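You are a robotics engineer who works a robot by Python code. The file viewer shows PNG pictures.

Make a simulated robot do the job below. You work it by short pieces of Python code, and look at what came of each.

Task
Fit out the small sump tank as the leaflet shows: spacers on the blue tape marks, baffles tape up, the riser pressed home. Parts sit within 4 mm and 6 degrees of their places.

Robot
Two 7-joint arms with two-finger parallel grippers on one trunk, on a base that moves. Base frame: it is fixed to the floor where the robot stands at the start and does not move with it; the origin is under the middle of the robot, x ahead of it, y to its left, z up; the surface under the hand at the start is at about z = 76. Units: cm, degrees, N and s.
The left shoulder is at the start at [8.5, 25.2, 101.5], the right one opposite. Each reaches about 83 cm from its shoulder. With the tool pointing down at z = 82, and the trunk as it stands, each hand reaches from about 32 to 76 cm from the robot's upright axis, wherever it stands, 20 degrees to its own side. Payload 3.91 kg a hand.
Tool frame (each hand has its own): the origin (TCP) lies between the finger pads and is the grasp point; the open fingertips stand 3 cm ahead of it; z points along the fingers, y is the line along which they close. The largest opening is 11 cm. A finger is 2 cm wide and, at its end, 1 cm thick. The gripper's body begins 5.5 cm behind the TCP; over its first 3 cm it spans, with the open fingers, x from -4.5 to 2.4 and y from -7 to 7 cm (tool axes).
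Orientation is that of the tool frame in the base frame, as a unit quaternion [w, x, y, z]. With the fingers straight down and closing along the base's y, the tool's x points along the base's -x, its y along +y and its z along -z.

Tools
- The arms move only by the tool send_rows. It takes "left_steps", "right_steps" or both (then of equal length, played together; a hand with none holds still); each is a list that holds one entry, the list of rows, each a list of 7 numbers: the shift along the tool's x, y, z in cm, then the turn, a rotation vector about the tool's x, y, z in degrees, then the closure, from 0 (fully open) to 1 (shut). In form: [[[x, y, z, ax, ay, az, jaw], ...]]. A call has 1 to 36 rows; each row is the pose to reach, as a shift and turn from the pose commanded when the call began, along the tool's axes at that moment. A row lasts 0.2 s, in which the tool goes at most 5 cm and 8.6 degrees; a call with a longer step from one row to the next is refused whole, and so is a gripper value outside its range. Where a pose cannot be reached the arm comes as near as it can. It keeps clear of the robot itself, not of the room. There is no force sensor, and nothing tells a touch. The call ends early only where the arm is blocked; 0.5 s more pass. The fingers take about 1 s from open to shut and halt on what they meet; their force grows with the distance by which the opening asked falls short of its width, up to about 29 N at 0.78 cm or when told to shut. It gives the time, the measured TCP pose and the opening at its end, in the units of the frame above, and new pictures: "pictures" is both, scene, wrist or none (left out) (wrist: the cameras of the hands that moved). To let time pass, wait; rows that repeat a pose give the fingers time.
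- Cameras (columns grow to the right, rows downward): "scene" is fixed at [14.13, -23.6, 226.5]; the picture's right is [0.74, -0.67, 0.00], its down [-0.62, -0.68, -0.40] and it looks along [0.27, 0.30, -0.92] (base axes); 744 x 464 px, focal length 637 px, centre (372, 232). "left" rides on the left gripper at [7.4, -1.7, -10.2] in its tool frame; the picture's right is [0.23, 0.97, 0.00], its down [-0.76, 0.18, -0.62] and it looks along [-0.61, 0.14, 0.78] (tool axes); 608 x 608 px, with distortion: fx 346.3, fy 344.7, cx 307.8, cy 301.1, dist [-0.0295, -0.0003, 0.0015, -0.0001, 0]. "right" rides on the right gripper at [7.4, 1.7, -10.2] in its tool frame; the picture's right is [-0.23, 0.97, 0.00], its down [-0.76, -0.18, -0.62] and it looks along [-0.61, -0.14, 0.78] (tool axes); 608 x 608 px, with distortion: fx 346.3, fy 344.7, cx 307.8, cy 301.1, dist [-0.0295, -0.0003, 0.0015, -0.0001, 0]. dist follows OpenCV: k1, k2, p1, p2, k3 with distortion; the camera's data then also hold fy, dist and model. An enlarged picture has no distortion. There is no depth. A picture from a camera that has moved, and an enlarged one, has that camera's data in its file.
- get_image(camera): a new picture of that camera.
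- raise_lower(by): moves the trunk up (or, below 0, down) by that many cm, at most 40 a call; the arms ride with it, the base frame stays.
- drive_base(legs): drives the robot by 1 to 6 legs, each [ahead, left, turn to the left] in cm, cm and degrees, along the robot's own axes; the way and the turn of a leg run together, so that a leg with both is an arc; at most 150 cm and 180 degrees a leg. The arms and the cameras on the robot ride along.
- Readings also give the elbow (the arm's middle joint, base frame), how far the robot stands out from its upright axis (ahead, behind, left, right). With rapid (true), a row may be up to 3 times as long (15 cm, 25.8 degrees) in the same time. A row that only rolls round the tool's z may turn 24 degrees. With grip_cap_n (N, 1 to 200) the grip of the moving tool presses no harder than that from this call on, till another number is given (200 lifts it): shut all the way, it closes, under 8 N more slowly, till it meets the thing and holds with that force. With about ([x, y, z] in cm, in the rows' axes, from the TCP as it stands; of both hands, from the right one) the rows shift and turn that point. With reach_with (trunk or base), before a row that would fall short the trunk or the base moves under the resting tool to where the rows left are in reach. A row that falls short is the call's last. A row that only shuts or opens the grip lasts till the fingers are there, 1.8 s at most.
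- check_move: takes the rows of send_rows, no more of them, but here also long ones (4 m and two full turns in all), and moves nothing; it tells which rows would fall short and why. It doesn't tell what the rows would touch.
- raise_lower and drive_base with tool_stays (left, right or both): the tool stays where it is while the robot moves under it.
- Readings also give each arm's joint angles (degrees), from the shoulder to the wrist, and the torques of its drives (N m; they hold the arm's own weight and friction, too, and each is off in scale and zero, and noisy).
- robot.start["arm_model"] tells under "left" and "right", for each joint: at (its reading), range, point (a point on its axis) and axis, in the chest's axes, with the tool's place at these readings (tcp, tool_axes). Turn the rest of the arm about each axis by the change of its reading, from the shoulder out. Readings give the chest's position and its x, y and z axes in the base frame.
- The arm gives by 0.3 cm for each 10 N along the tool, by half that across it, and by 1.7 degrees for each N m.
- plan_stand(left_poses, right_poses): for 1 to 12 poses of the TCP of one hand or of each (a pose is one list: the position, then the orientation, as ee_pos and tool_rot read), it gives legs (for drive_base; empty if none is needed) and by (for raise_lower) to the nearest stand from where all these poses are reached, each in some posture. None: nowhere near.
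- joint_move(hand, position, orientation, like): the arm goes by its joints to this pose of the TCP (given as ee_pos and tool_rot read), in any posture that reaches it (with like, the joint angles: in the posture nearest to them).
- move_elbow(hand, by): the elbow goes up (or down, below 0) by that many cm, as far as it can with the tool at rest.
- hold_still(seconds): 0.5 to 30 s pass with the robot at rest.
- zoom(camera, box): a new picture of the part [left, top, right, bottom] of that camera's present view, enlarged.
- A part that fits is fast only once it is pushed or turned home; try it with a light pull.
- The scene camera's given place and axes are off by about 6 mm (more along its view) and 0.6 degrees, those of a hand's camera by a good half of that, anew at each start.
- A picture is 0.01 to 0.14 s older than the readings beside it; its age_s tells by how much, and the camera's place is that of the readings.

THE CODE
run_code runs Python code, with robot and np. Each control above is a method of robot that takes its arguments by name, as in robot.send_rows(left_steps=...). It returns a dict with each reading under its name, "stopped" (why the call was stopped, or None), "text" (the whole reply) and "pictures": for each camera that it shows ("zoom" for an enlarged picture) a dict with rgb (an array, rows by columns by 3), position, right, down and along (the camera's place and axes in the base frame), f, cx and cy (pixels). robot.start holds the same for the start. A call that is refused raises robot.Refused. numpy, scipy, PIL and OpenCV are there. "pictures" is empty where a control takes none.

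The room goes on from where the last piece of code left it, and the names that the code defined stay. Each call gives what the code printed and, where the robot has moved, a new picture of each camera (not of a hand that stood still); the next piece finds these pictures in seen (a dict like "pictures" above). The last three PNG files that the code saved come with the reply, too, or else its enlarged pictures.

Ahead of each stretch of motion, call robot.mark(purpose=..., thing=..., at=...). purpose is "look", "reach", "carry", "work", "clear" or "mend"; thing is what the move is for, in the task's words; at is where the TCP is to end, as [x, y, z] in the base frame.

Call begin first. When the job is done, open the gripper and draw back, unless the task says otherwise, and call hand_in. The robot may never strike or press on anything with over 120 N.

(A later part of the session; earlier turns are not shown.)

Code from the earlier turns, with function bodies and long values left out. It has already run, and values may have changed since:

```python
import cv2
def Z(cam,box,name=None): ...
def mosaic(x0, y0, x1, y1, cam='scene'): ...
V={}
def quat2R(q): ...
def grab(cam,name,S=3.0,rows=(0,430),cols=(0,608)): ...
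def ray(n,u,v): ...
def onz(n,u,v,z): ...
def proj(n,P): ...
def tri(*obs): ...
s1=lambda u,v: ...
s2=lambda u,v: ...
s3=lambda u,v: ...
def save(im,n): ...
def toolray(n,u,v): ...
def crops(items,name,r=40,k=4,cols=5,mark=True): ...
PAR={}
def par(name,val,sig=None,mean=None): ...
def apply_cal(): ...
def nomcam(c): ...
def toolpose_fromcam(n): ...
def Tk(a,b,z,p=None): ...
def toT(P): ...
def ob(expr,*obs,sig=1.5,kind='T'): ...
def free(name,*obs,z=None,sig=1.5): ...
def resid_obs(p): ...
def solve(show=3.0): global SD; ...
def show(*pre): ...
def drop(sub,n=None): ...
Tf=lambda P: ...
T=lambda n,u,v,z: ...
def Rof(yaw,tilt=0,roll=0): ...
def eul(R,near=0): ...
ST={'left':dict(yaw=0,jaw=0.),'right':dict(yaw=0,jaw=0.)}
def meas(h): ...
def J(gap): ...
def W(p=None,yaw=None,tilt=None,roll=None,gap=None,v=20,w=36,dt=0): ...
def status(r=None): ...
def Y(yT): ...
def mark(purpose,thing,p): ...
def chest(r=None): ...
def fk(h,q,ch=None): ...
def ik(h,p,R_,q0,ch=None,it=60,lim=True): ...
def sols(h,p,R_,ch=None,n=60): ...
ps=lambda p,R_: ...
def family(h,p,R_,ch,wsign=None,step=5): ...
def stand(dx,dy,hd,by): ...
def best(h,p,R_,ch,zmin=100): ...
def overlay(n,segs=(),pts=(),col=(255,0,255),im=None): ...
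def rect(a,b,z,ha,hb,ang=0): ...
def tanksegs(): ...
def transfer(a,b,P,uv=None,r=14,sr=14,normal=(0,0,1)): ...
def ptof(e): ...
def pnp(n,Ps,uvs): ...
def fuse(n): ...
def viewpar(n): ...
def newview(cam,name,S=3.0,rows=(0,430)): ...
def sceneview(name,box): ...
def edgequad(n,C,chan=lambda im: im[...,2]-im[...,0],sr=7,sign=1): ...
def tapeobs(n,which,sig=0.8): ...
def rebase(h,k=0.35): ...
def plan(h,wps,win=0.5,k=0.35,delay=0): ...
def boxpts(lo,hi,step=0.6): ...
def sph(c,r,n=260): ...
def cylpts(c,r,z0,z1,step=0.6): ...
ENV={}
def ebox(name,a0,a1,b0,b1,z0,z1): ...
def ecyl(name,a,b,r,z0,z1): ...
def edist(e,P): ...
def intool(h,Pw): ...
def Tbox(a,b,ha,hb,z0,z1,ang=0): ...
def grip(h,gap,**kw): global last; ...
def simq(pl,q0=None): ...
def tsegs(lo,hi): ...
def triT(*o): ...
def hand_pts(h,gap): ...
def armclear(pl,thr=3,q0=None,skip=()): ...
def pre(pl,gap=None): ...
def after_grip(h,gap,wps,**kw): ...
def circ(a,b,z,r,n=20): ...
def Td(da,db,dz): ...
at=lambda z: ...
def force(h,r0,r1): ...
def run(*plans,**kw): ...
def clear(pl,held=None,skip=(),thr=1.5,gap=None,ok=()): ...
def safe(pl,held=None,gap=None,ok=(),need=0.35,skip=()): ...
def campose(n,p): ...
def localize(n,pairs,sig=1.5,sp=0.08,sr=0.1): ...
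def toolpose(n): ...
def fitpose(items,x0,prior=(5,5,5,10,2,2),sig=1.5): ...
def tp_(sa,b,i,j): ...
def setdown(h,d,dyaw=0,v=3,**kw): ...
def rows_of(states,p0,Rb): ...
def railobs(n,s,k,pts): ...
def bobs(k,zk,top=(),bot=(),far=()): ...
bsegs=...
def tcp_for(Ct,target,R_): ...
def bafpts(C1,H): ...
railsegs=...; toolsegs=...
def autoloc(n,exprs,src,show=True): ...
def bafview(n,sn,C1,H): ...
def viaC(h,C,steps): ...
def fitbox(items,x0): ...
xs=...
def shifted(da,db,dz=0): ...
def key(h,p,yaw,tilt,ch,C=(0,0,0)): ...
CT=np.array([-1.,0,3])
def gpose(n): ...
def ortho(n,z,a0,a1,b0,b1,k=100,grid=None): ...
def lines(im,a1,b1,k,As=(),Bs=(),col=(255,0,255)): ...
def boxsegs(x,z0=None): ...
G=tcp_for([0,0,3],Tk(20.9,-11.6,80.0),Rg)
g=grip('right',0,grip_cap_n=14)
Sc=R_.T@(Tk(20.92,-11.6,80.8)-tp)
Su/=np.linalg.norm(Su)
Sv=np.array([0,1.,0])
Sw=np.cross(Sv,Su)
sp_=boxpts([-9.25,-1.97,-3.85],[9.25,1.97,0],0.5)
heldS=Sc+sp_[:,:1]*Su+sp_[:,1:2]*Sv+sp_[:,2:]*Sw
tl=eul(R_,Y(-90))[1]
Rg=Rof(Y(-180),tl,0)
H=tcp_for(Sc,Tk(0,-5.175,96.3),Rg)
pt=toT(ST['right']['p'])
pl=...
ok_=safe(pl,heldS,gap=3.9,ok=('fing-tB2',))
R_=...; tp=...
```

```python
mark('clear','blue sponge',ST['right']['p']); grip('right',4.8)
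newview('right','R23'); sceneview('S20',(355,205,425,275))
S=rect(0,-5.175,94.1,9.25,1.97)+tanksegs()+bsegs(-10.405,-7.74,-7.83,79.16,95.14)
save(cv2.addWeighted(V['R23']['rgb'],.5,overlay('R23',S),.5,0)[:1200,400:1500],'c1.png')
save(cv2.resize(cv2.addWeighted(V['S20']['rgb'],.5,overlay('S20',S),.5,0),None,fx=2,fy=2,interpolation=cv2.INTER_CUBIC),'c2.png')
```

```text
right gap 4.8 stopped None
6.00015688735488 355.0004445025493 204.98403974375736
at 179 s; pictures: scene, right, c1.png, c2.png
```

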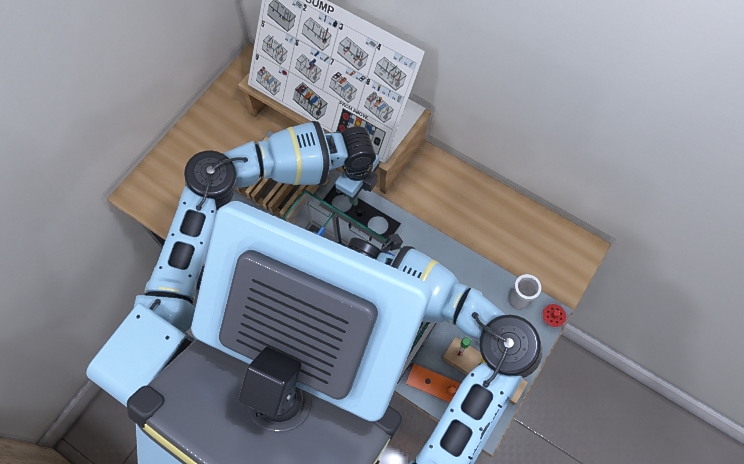

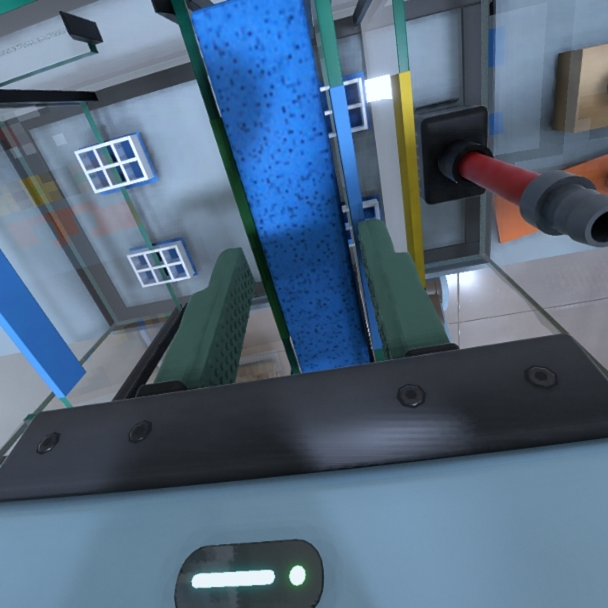

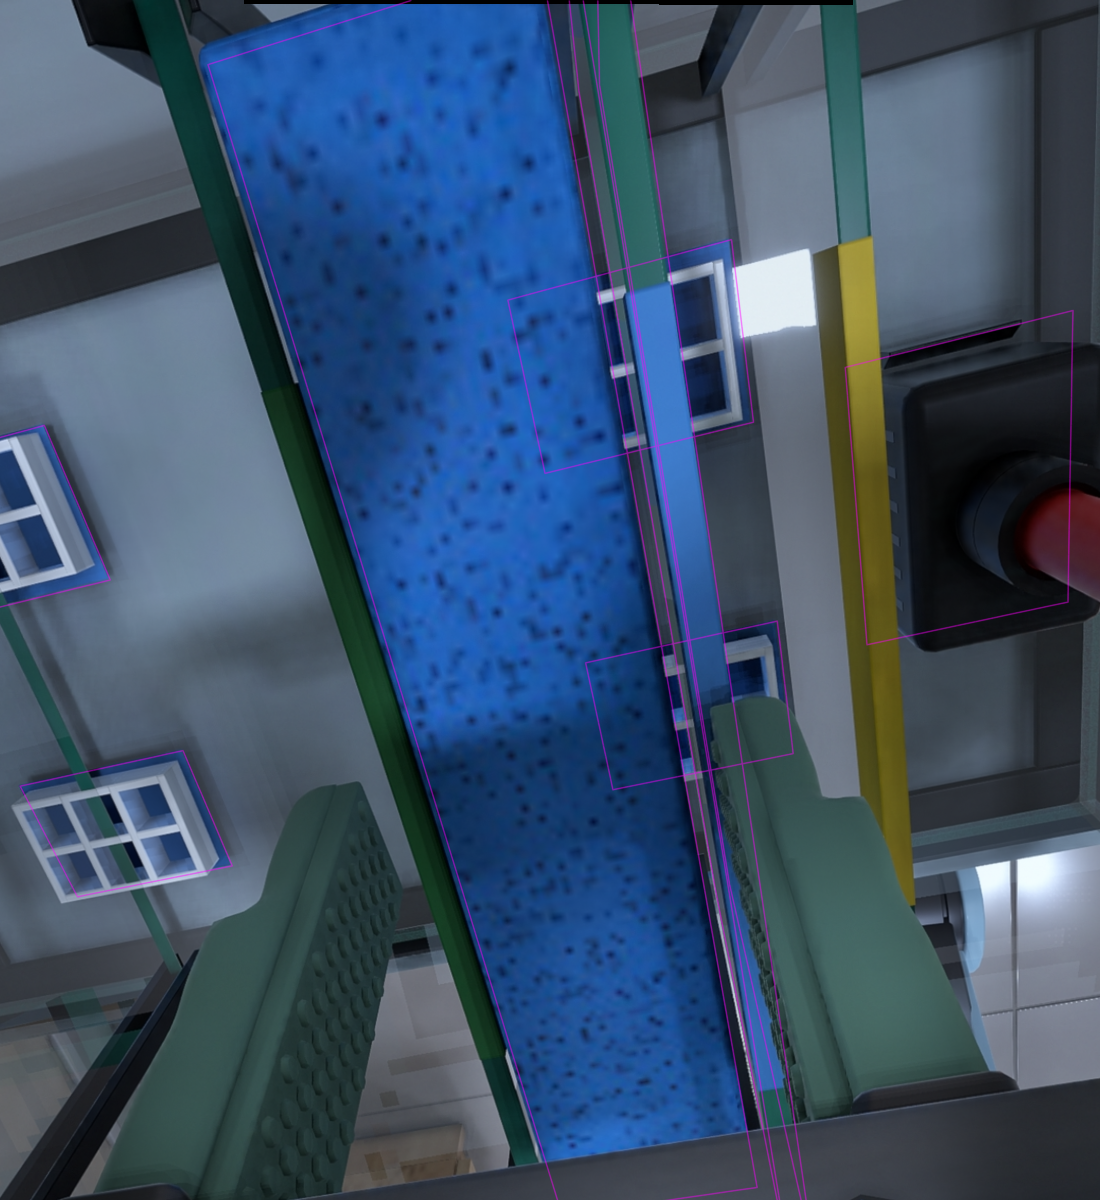

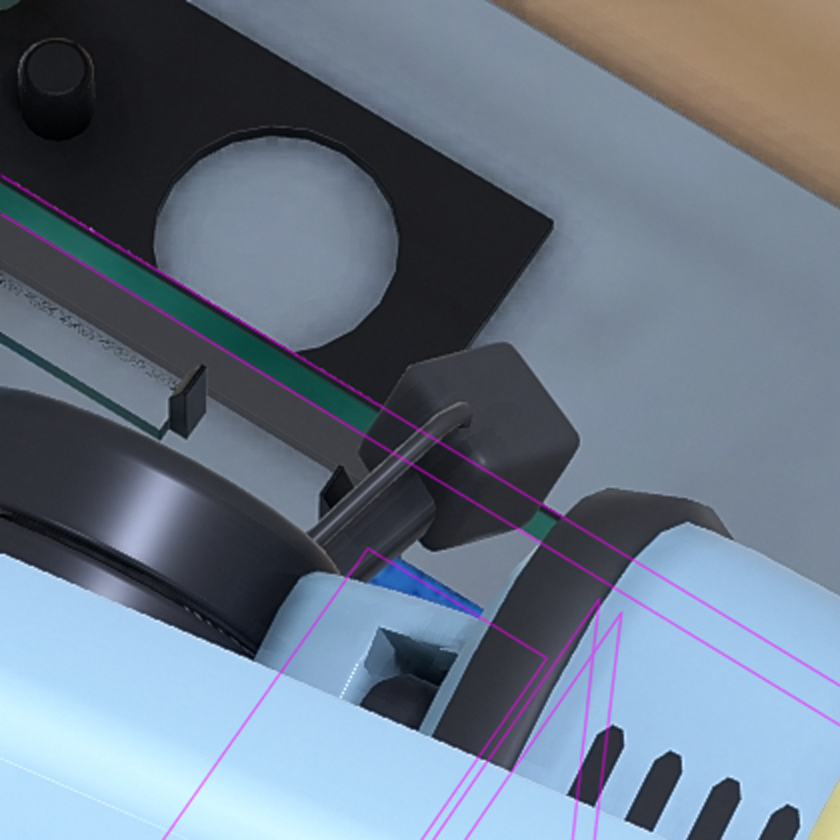

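```python
ebox('tS',-9.1,9.45,-7.1,-3.15,90.27,94.15)
ecyl('oknob',-5.84,-31.34,0.82,77,79.15)
G=Tk(-5.84,-31.34,80.6); pt=toT(ST['right']['p'])
pl=plan('right',[W(Tk(pt[0],pt[1],102.5),Y(-177),v=12),W(Tk(-3,-18,105.5),Y(-125),3,0,gap=3.6,v=20,w=40),W(Tk(-5.84,-31.34,101),Y(-62),0,0,v=20,w=40),W(Tk(-5.84,-31.34,94),Y(-50),v=18,w=40),W(G,v=14)],k=0,win=0.6)
if safe(pl,ok=('fing-tB2',)):
    mark('reach','orange plate',G); r=run(pl,grip_cap_n=200)
    newview('right','R24')
    tp,R_=toolpose('R24'); print('tip',toT(tp+R_@[0,0,3]))
    S=rect(-5.755,-31.36,77.28,2.465,10.26,10.44)+circ(-5.84,-31.34,79.13,0.8)+circ(-5.84,-31.34,77.28,0.8)+tanksegs()
    save(cv2.addWeighted(V['R24']['rgb'],.5,overlay('R24',S),.5,0),'c1.png')
```

```text
right 26 rows; clearance: fing-tB2 0.22@0.0, fing-table 0.8@26.0, fing-oknob 0.98@26.0, body-thermo 1.25@23.0, fing-tS 1.28@0.0, cam-wallR 1.36@23.0, cam-wallN 1.46@26.0
  arm: clear | margin [38. 29. 41.  9. 50. 24. 76.] elbow z min 109 end [ 101.   52. -106.  127. -114.   74.  -51.  -14.  -60.  109.]
26 rows
left base [56.81 29.46 91.11] T [19.79 11.31 91.11] yawT/tilt/roll [-89.66   0.13   0.39] err [0.06 0.12 0.11] gap 3.56 
    q [118.2, 28.0, -106.3, 69.7, 98.2, -77.4, -49.3] elbow [28.47, 40.01, 116.26] tq [19.06, -0.29, 8.3, -1.53, -0.03, -0.01, -0.03]
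right base [ 42.54 -18.09  80.6 ] T [ -5.95 -31.15  80.6 ] yawT/tilt/roll [-50.05   0.04   0.25] err [-0.15  0.16  0.  ] gap 3.6 
    q [100.4, 52.0, -105.6, 126.5, -114.0, 74.6, -50.9] elbow [41.64, -47.35, 109.37] tq [11.87, 2.54, 5.44, 1.97, -0.11, -0.02, -0.01]
t 184.4 stopped None chest [6.5, -5.3, 116.34] base [2.74, -6.31, 14.1]
tip [ -6.01 -31.21  77.6 ]
at 184 s; pictures: scene, right, c1.png
```

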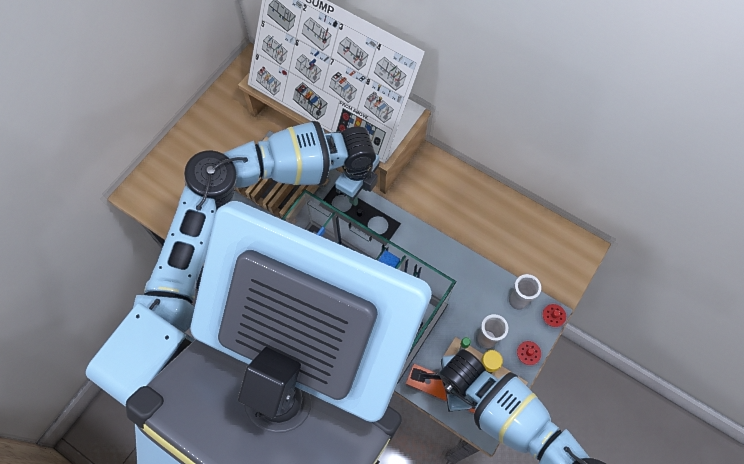

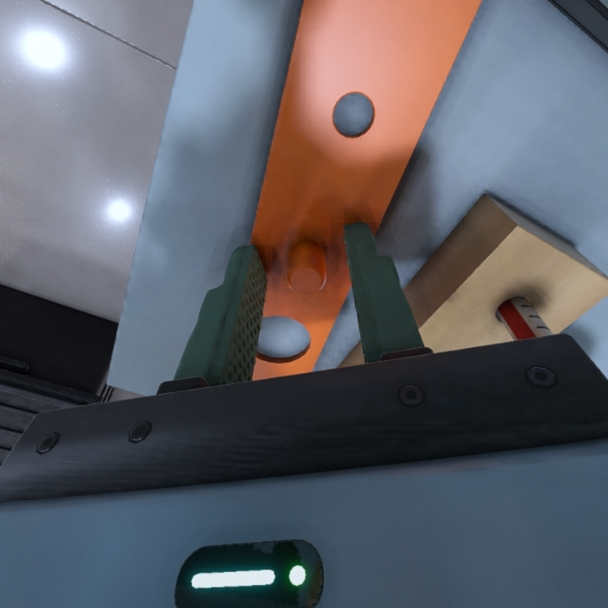

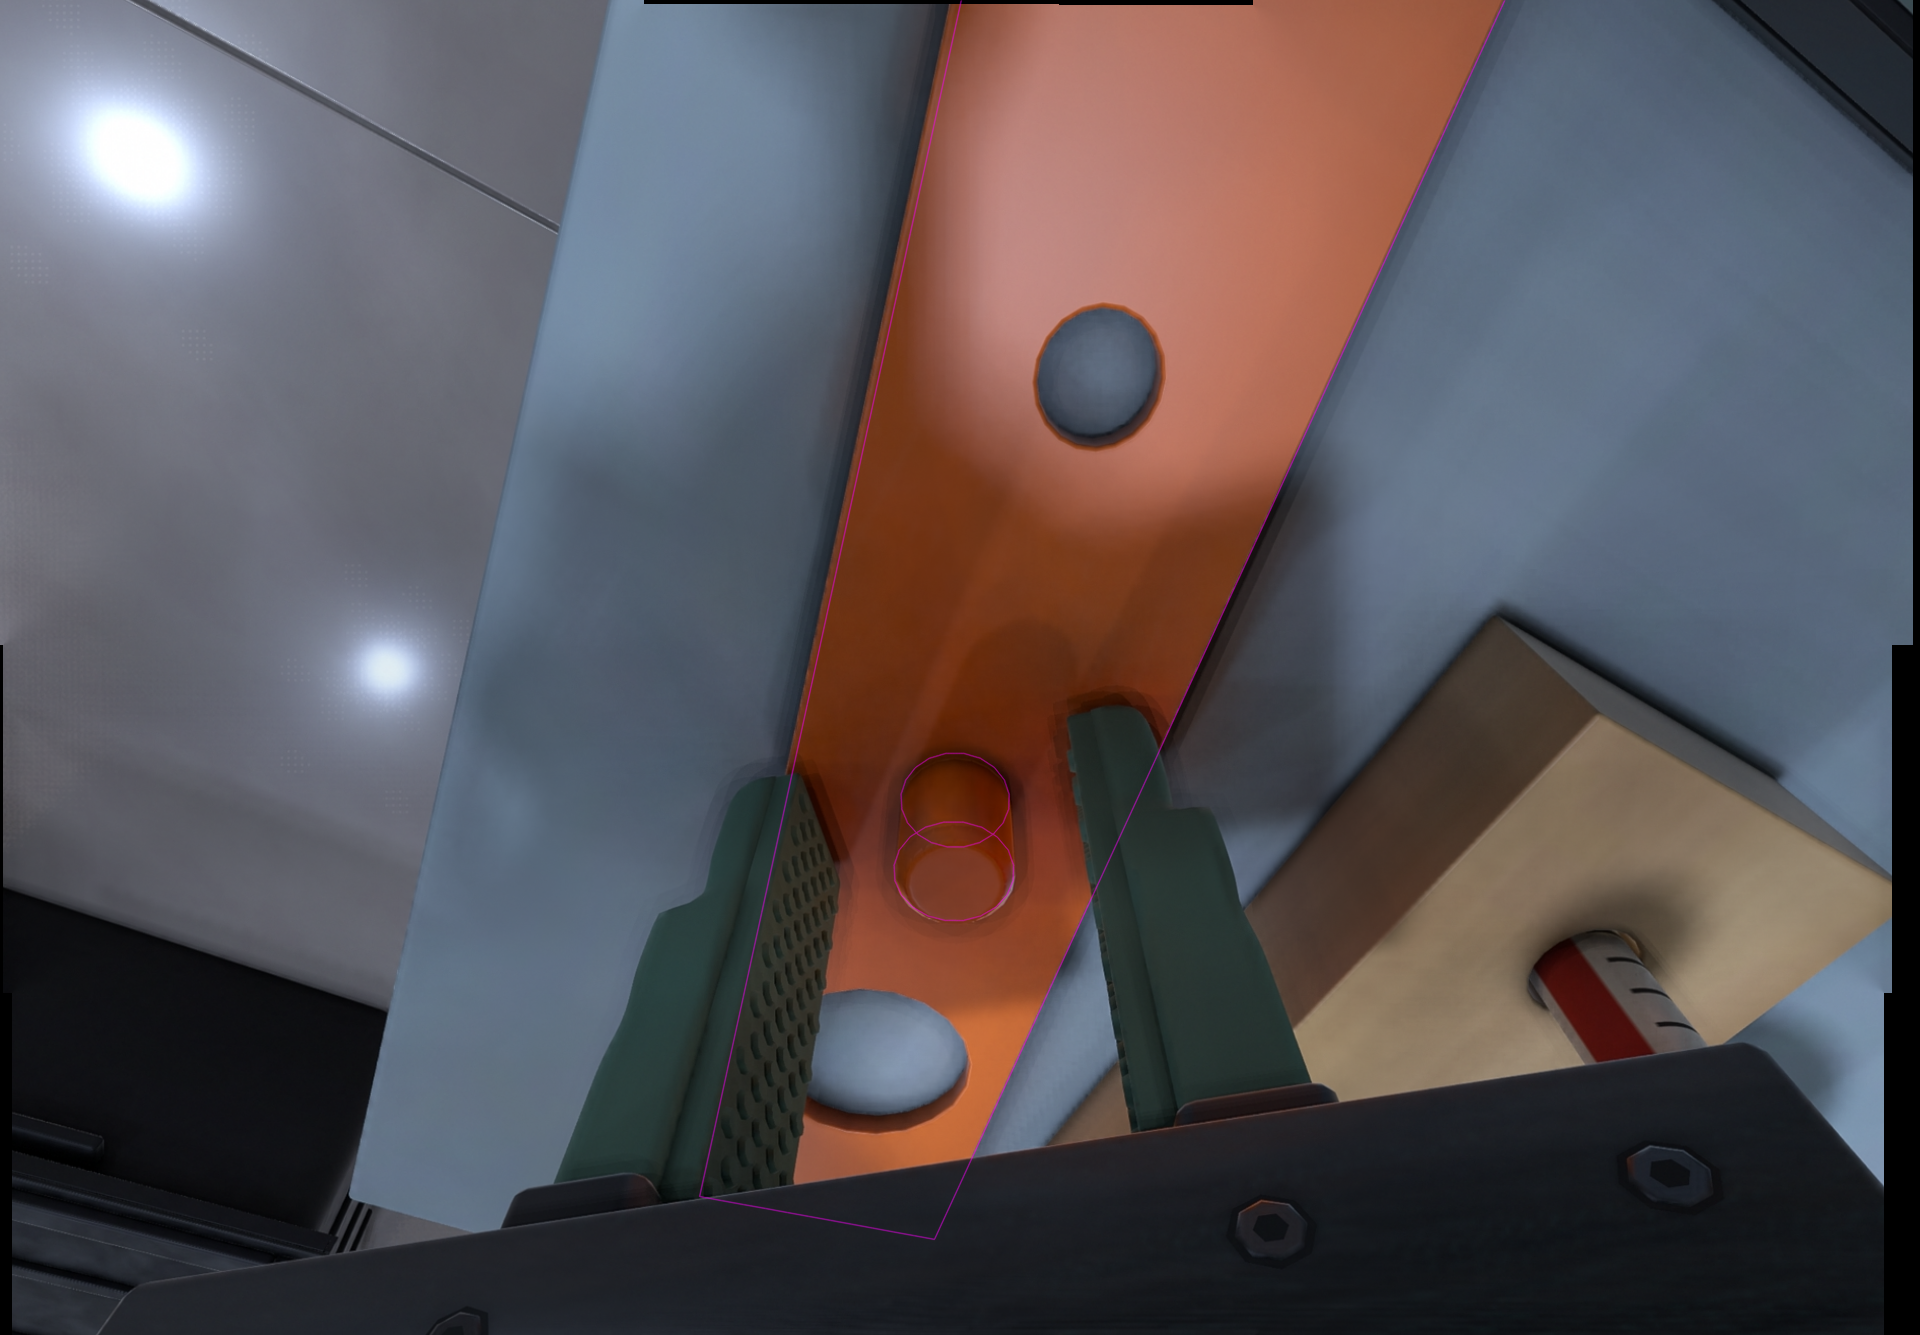

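```python
sceneview('S21',(355,205,425,275))
S=rect(0,-5.175,94.1,9.25,1.97)+rect(0,-5.175,90.27,10.1,1.78)+tanksegs()
save(cv2.resize(cv2.addWeighted(V['S21']['rgb'],.5,overlay('S21',S),.5,0),None,fx=2.5,fy=2.5,interpolation=cv2.INTER_CUBIC),'c2.png')
G=Tk(19.66,11.12,80.58)
pl=plan('left',[W(G,Y(-90),0,0,v=12)],k=0.35,win=0.6)
if safe(pl,ok=('fing-bplate',)):
    mark('reach','black plate',G); r=run(pl)
    newview('left','L38'); tp,R_=toolpose('L38'); print('tip',toT(tp+R_@[0,0,3]))
    S=rect(19.69,11.17,77.28,3.68,10.25,0.2)+circ(19.69,11.17,79.13,0.8)+circ(19.69,11.17,77.28,0.8)+circ(19.68,16.8,77.28,2.5)+circ(19.71,5.55,77.28,2.5)
    save(cv2.addWeighted(V['L38']['rgb'],.5,overlay('L38',S),.5,0)[:1250,400:1600],'c1.png')
```

```text
6.00015688735488 355.0004445025493 204.98403974375736
left 8 rows; clearance: fing-bplate 0.3@8.0, fing-table 0.78@8.0, fing-bknob 0.94@7.0
  arm: {('fore', 'wallF'): (1.1, 7), ('fore', 'wallL'): (2.2, 7), ('fore', 'tB0'): (2.7, 7)} | margin [ 52.  48.  38.  61.  66.  38. 121.] elbow z min 111 end [ 108.   25. -109.   63.   94.  -68.  -51.   -5.   27.  111.]
8 rows
left base [56.6  29.15 80.28] T [19.51 11.06 80.28] yawT/tilt/roll [-90.3   0.3  -0.2] err [-0.13 -0.1  -0.3 ] gap 3.56 
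    q [108.2, 24.5, -108.5, 63.2, 93.9, -68.2, -51.0] elbow [29.65, 38.23, 110.71] tq [18.88, 0.48, 7.01, -0.5, 0.07, -0.07, 0.01]
right base [ 42.52 -18.06  80.63] T [ -5.96 -31.11  80.63] yawT/tilt/roll [-50.05   0.07   0.14] err [-0.17  0.19  0.03] gap 3.6 
    q [101.9, 51.9, -106.8, 126.9, -113.7, 74.0, -50.5] elbow [41.9, -47.63, 109.47] tq [11.74, 1.41, 5.23, 1.67, 0.01, 0.04, -0.1]
t 186.4 stopped None chest [6.5, -5.27, 116.28] base [2.74, -6.31, 14.1]
tip [19.52 11.05 77.32]
at 186 s; pictures: scene, left, c2.png, c1.png
```

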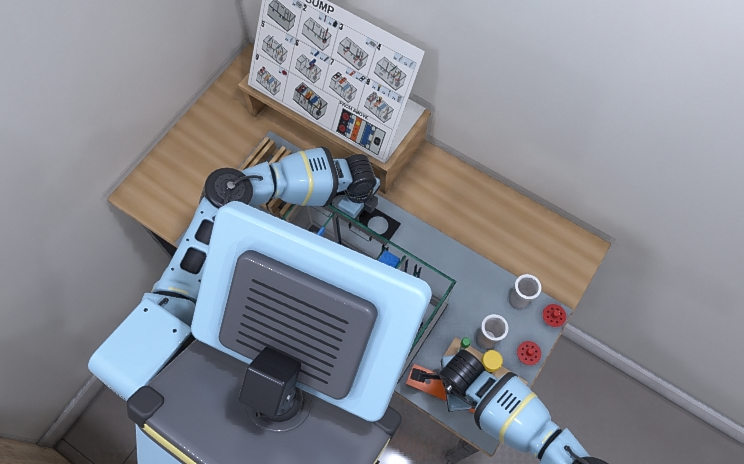

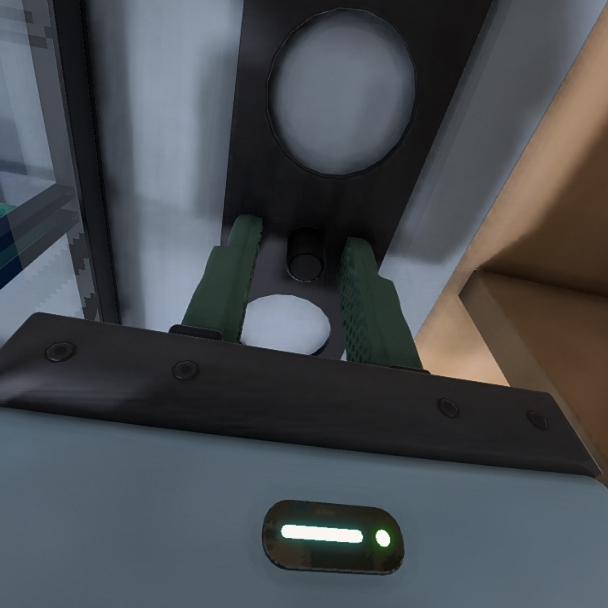

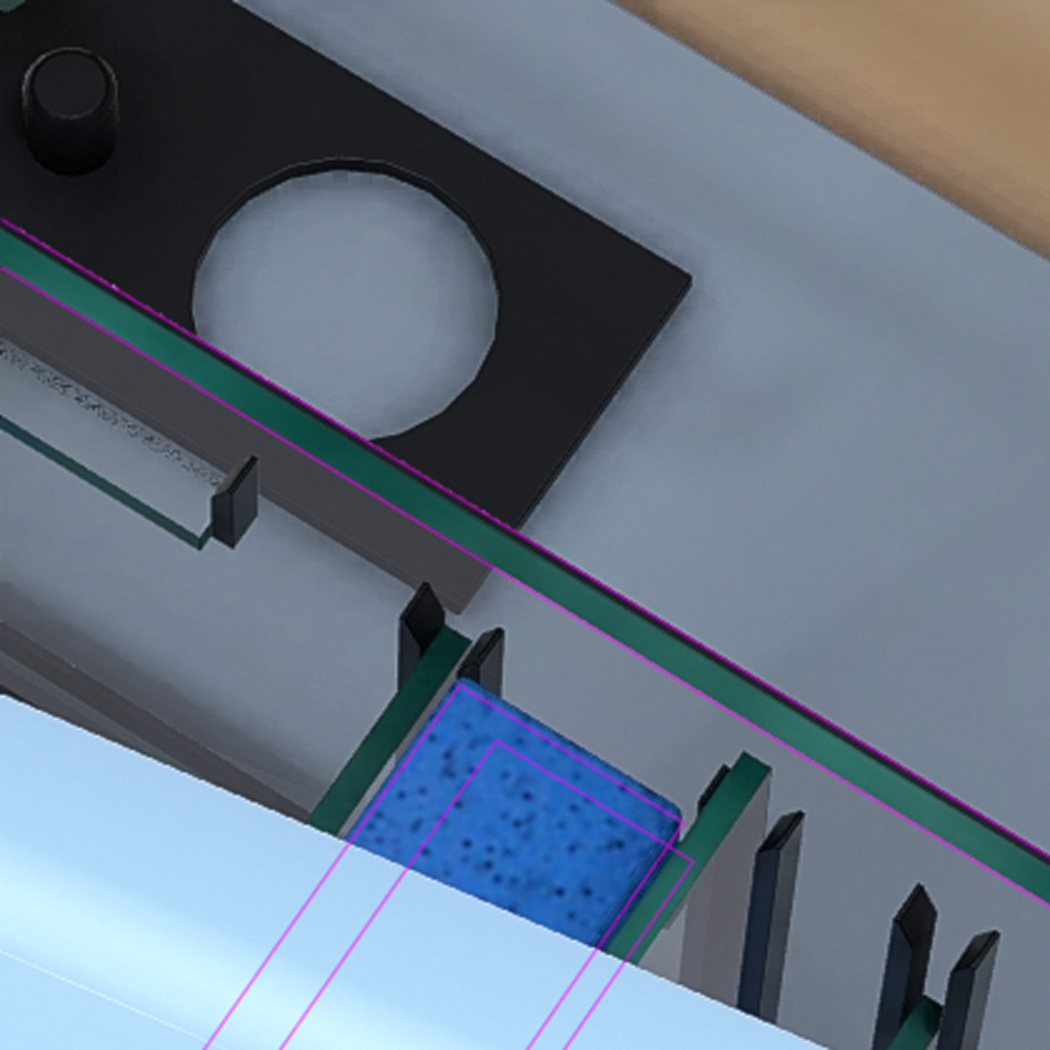

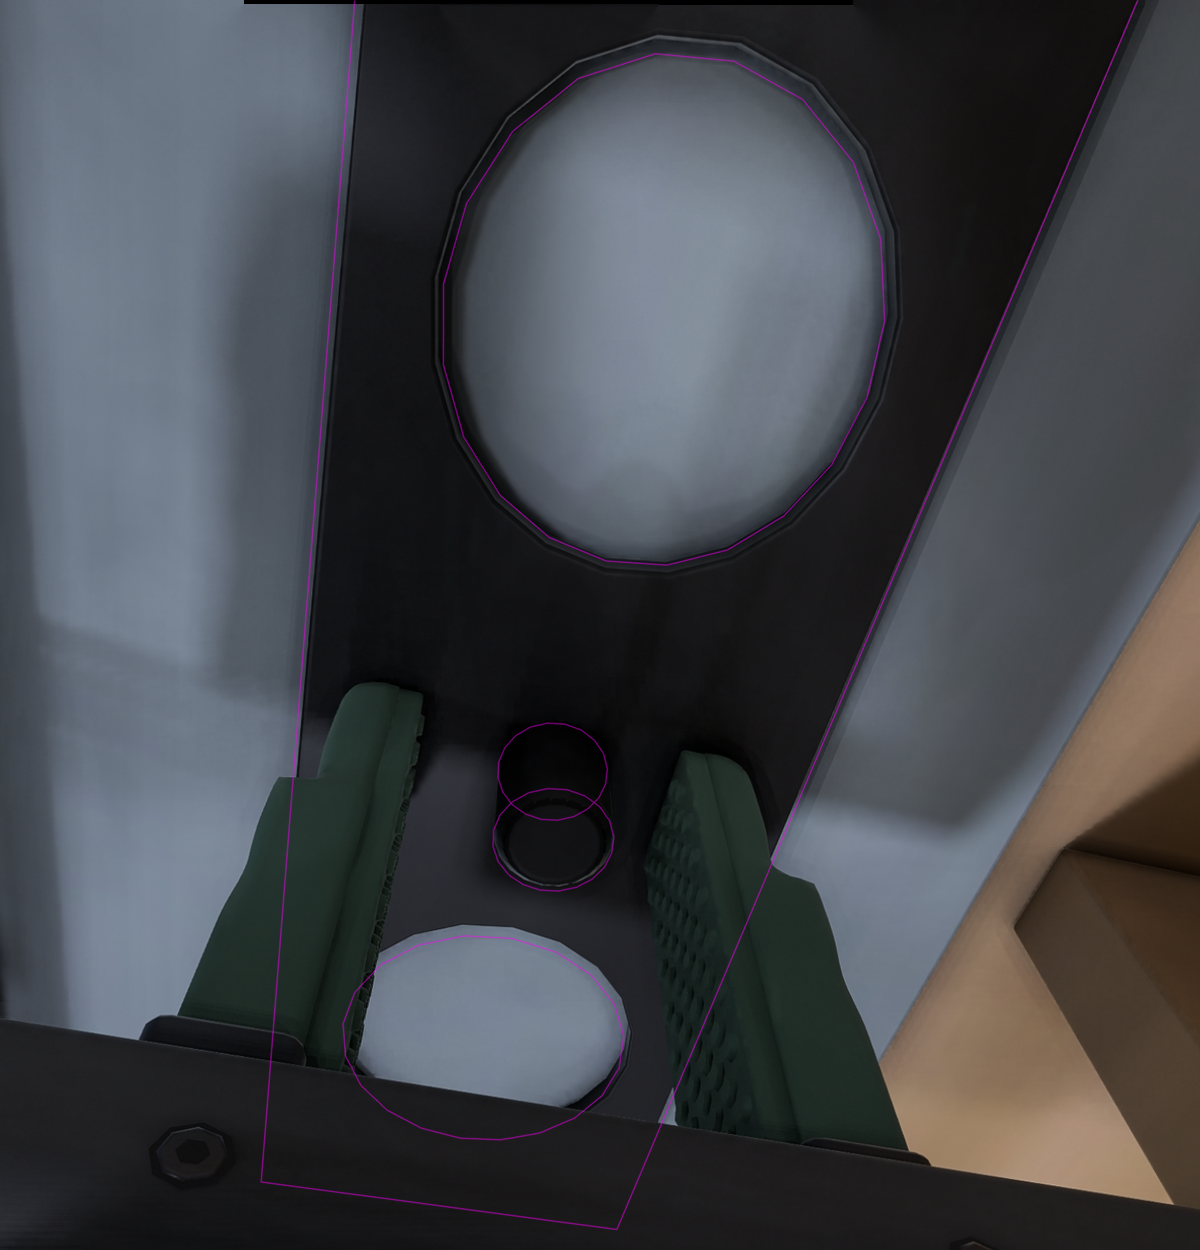

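```python
g=grip('left',0)
newview('left','L39'); tp,R_=toolpose('L39'); print('tip',toT(tp+R_@[0,0,3]),np.array(eul(R_,Y(-90)))-[PAR['th'],0,0])
k=60
im=ortho('L39',77.28,15,24.5,2,21,k); im=(255*(im/255.)**0.6).astype(np.uint8)
save(lines(im,24.5,21,k,[19.53,19.53-3.66,19.53+3.66],[11.17,16.8+2.6,16.8-2.6,5.55+2.6]),'c1.png')
k=70
im=ortho('L37',77.28,15,24.5,0,22,k); im=(255*(im/255.)**0.6).astype(np.uint8)
save(lines(im,24.5,22,k,[19.69,19.69-3.66,19.69+3.66],[11.17,16.8+2.6,16.8-2.6,5.55+2.6,5.55-2.6,11.17+10.25,11.17-10.25]),'c2.png')
```

```text
left gap 1.46 stopped None
tip [19.52 11.03 77.35] [-90.31   0.28  -0.15]
at 187 s; pictures: scene, left, c1.png, c2.png
```

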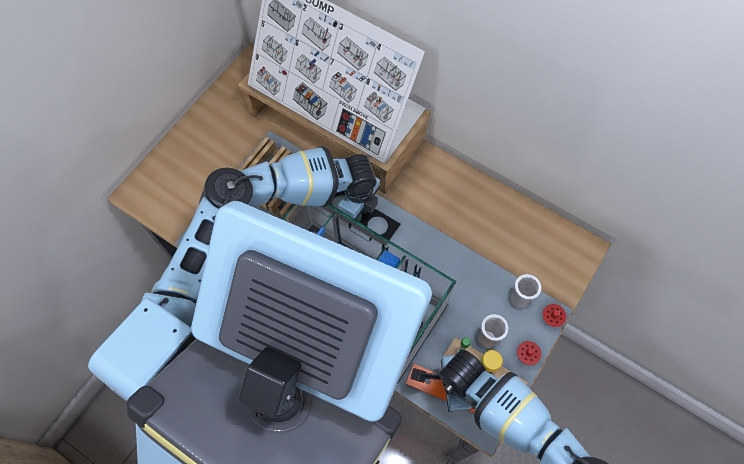

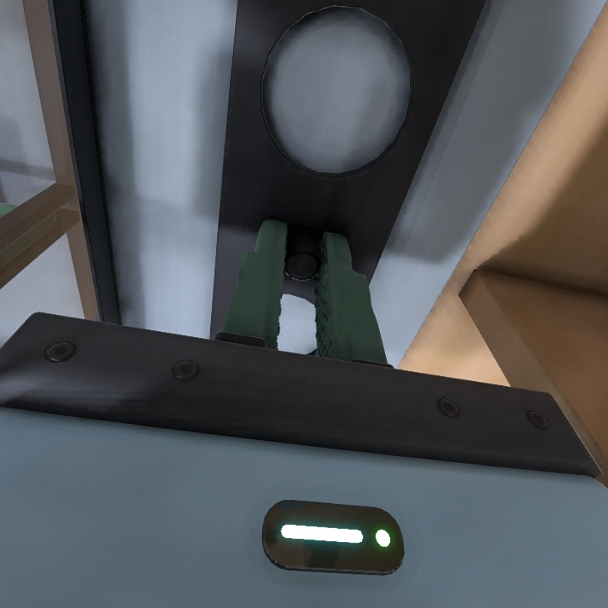

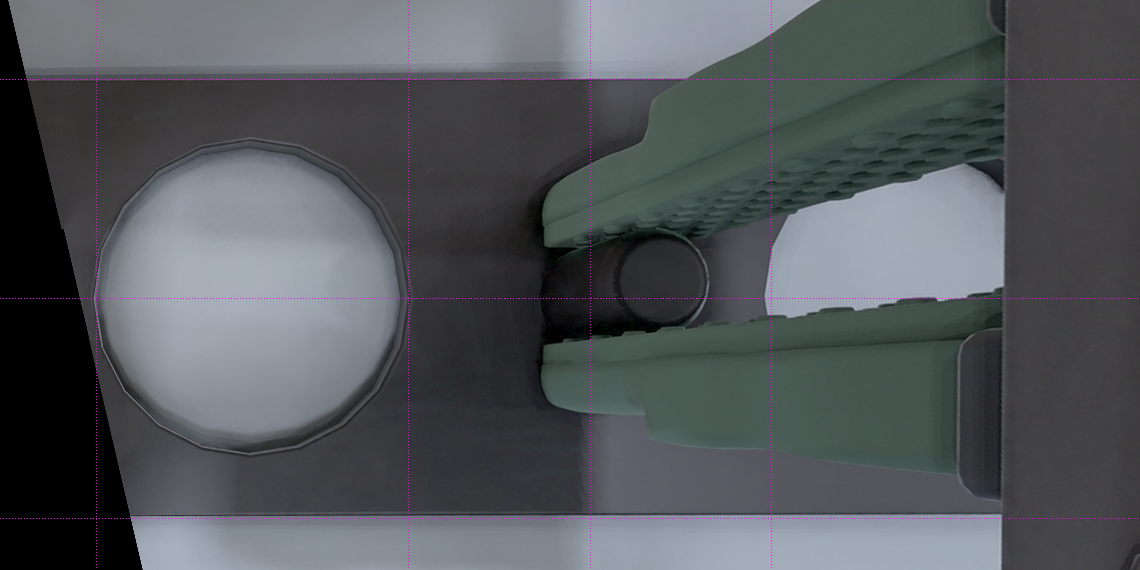

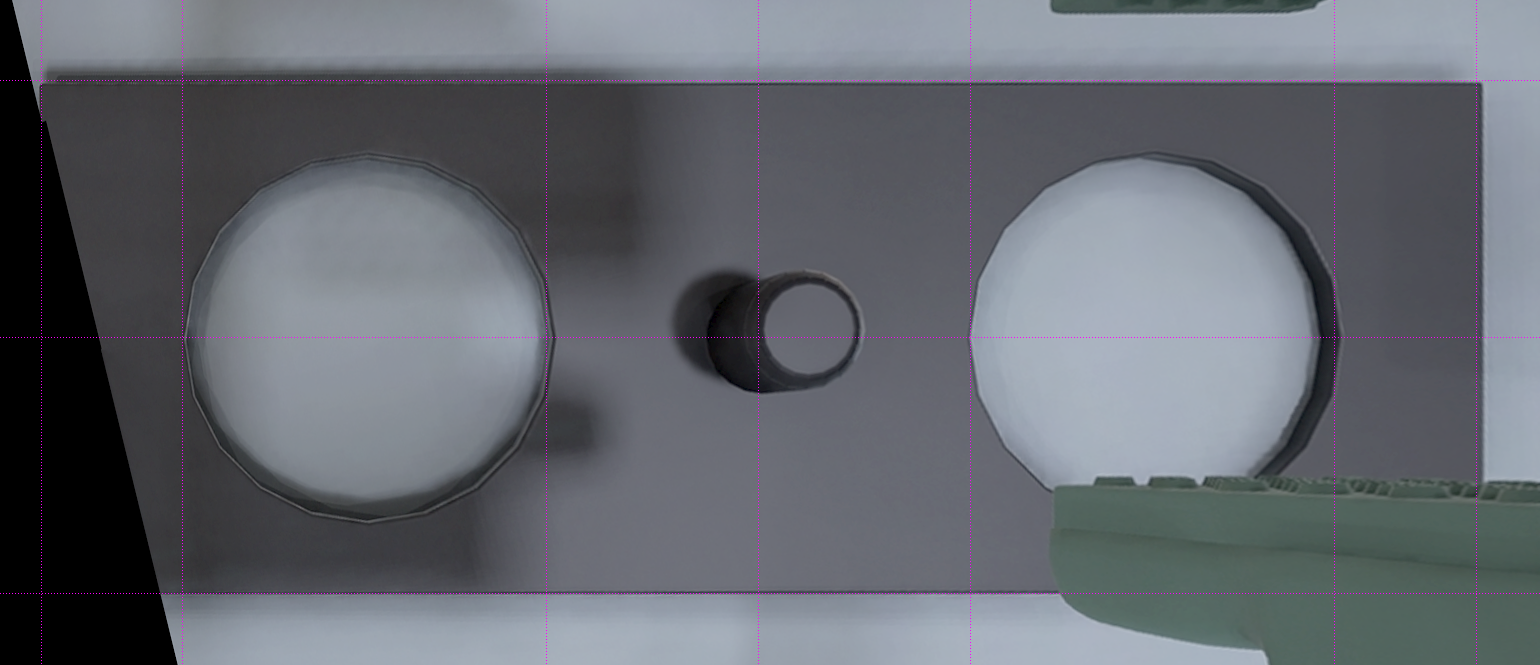

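```python
def heldframe(n,c,yaw):
    """object frame (centre of top face, u long axis, v, w up) in the tool frame, from its pose in view n"""
    tp,R_=toolpose(n); cs,sn=np.cos(np.radians(yaw)),np.sin(np.radians(yaw))
    return R_.T@(Tk(*c)-tp), R_.T@np.c_[Td(cs,sn,0),Td(-sn,cs,0),[0,0,1.]]
def toolfor(F,c,yaw):
    cs,sn=np.cos(np.radians(yaw)),np.sin(np.radians(yaw)); Rw=np.c_[Td(cs,sn,0),Td(-sn,cs,0),[0,0,1.]]
    R_=Rw@F[1].T; return Tk(*c)-R_@F[0],R_
def objpose(n,F):
    tp,R_=toolpose(n); Rw=R_@F[1]; u=toT(Tk(0,0,0)+Rw[:,0]); v=toT(Tk(0,0,0)+Rw[:,1])
    return toT(tp+R_@F[0]),np.degrees([np.arctan2(u[1],u[0]),np.arcsin(u[2]),np.arcsin(v[2])])
FB=heldframe('L39',(19.54,11.215,77.28),-90+0.05); print(FB)
heldB=FB[0]+boxpts([-10.3,-3.64,-0.35],[10.3,3.64,0],0.5)@FB[1].T
ENV.pop('bplate',None); ENV.pop('bknob',None)
H,Rg=toolfor(FB,(0,15.55,96.85),0); e=eul(Rg,Y(0)); print(toT(H),np.array(e)-[PAR['th'],0,0])
pt=toT(ST['left']['p'])
pl=plan('left',[W(Tk(pt[0],pt[1],98.5),v=15),W(Tk(pt[0]-3,pt[1]+0.6,102.8),Y(-84),v=15),W(H+Td(0.7,-0.1,2.6),*e,v=16,w=38),W(H,v=6)],k=0,win=0.6)
if safe(pl,heldB,gap=1.5,ok=('held-table',)):
    mark('carry','black plate',H-[0,0,3.6]); r=run(pl)
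    newview('left','L40'); c,ang=objpose('L40',FB); print(c,ang)
    sceneview('S22',(290,170,370,250))
    k=70
    i1=lines(ortho('L40',c[2],-11.3,7,10.5,20.7,k),7,20.7,k,[c[0],c[0]-5.6-2.63,c[0]-5.6+2.63],[c[1]-3.635,c[1]+3.635])
    i2=lines(ortho('L40',95.87,-11.3,7,10.5,20.7,k),7,20.7,k,[-10.49],[19.48,20.14])
    save((255*(np.hstack([i1,i2])/255.)**0.7).astype(np.uint8),'c1.png')
    S=rect(c[0],c[1],c[2],10.3,3.635,ang[0])+tanksegs()+railsegs()
    save(cv2.resize(cv2.addWeighted(V['S22']['rgb'],.5,overlay('S22',S),.5,0),None,fx=2.5,fy=2.5,interpolation=cv2.INTER_CUBIC),'c2.png')
```

```text
(array([0.18, 0.02, 3.07]), array([[-1.  ,  0.01,  0.  ],
       [ 0.01,  1.  ,  0.  ],
       [-0.  ,  0.  , -1.  ]]))
[ 0.2  15.52 99.92] [-0.36  0.28 -0.15]
left 24 rows; clearance: held-table 0.3@0.0, held-wallN 0.77@24.0, held-wallF 0.77@24.0, fing-table 0.78@0.0, held-wallL 0.79@24.0, held-rack 0.88@2.5, held-tB0 1.43@24.0
  arm: {('fore', 'wallF'): (1.5, 0), ('fore', 'wallL'): (2.6, 0)} | margin [ 30.  48.  36.  22.  61.  28. 109.] elbow z min 111 end [ 138.   56. -111.  122.  100.  -82.   63.  -16.   41.  123.]
24 rows
left base [36.78 28.7  99.86] T [ 0.21 15.59 99.86] yawT/tilt/roll [-0.74  0.13  0.1 ] err [-0.    0.07 -0.06] gap 1.46 
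    q [138.7, 56.2, -111.1, 122.7, 100.3, -82.0, 62.9] elbow [14.56, 49.82, 122.71] tq [12.49, -2.62, 8.58, -1.86, -0.05, 0.03, -0.02]
right base [ 42.53 -18.08  80.63] T [ -5.95 -31.14  80.63] yawT/tilt/roll [-50.05   0.07   0.14] err [-0.16  0.17  0.03] gap 3.6 
    q [102.1, 52.0, -106.7, 127.0, -113.5, 74.2, -50.5] elbow [41.9, -47.63, 109.47] tq [12.07, 2.15, 4.87, 1.78, -0.02, 0.01, -0.04]
t 192.2 stopped None chest [6.71, -5.2, 116.14] base [2.74, -6.32, 14.1]
[-0.04 15.61 96.79] [-0.37  0.14 -0.21]
6.00015688735488 290.0021440711204 169.98495489606483
at 192 s; pictures: scene, left, c1.png, c2.png
```

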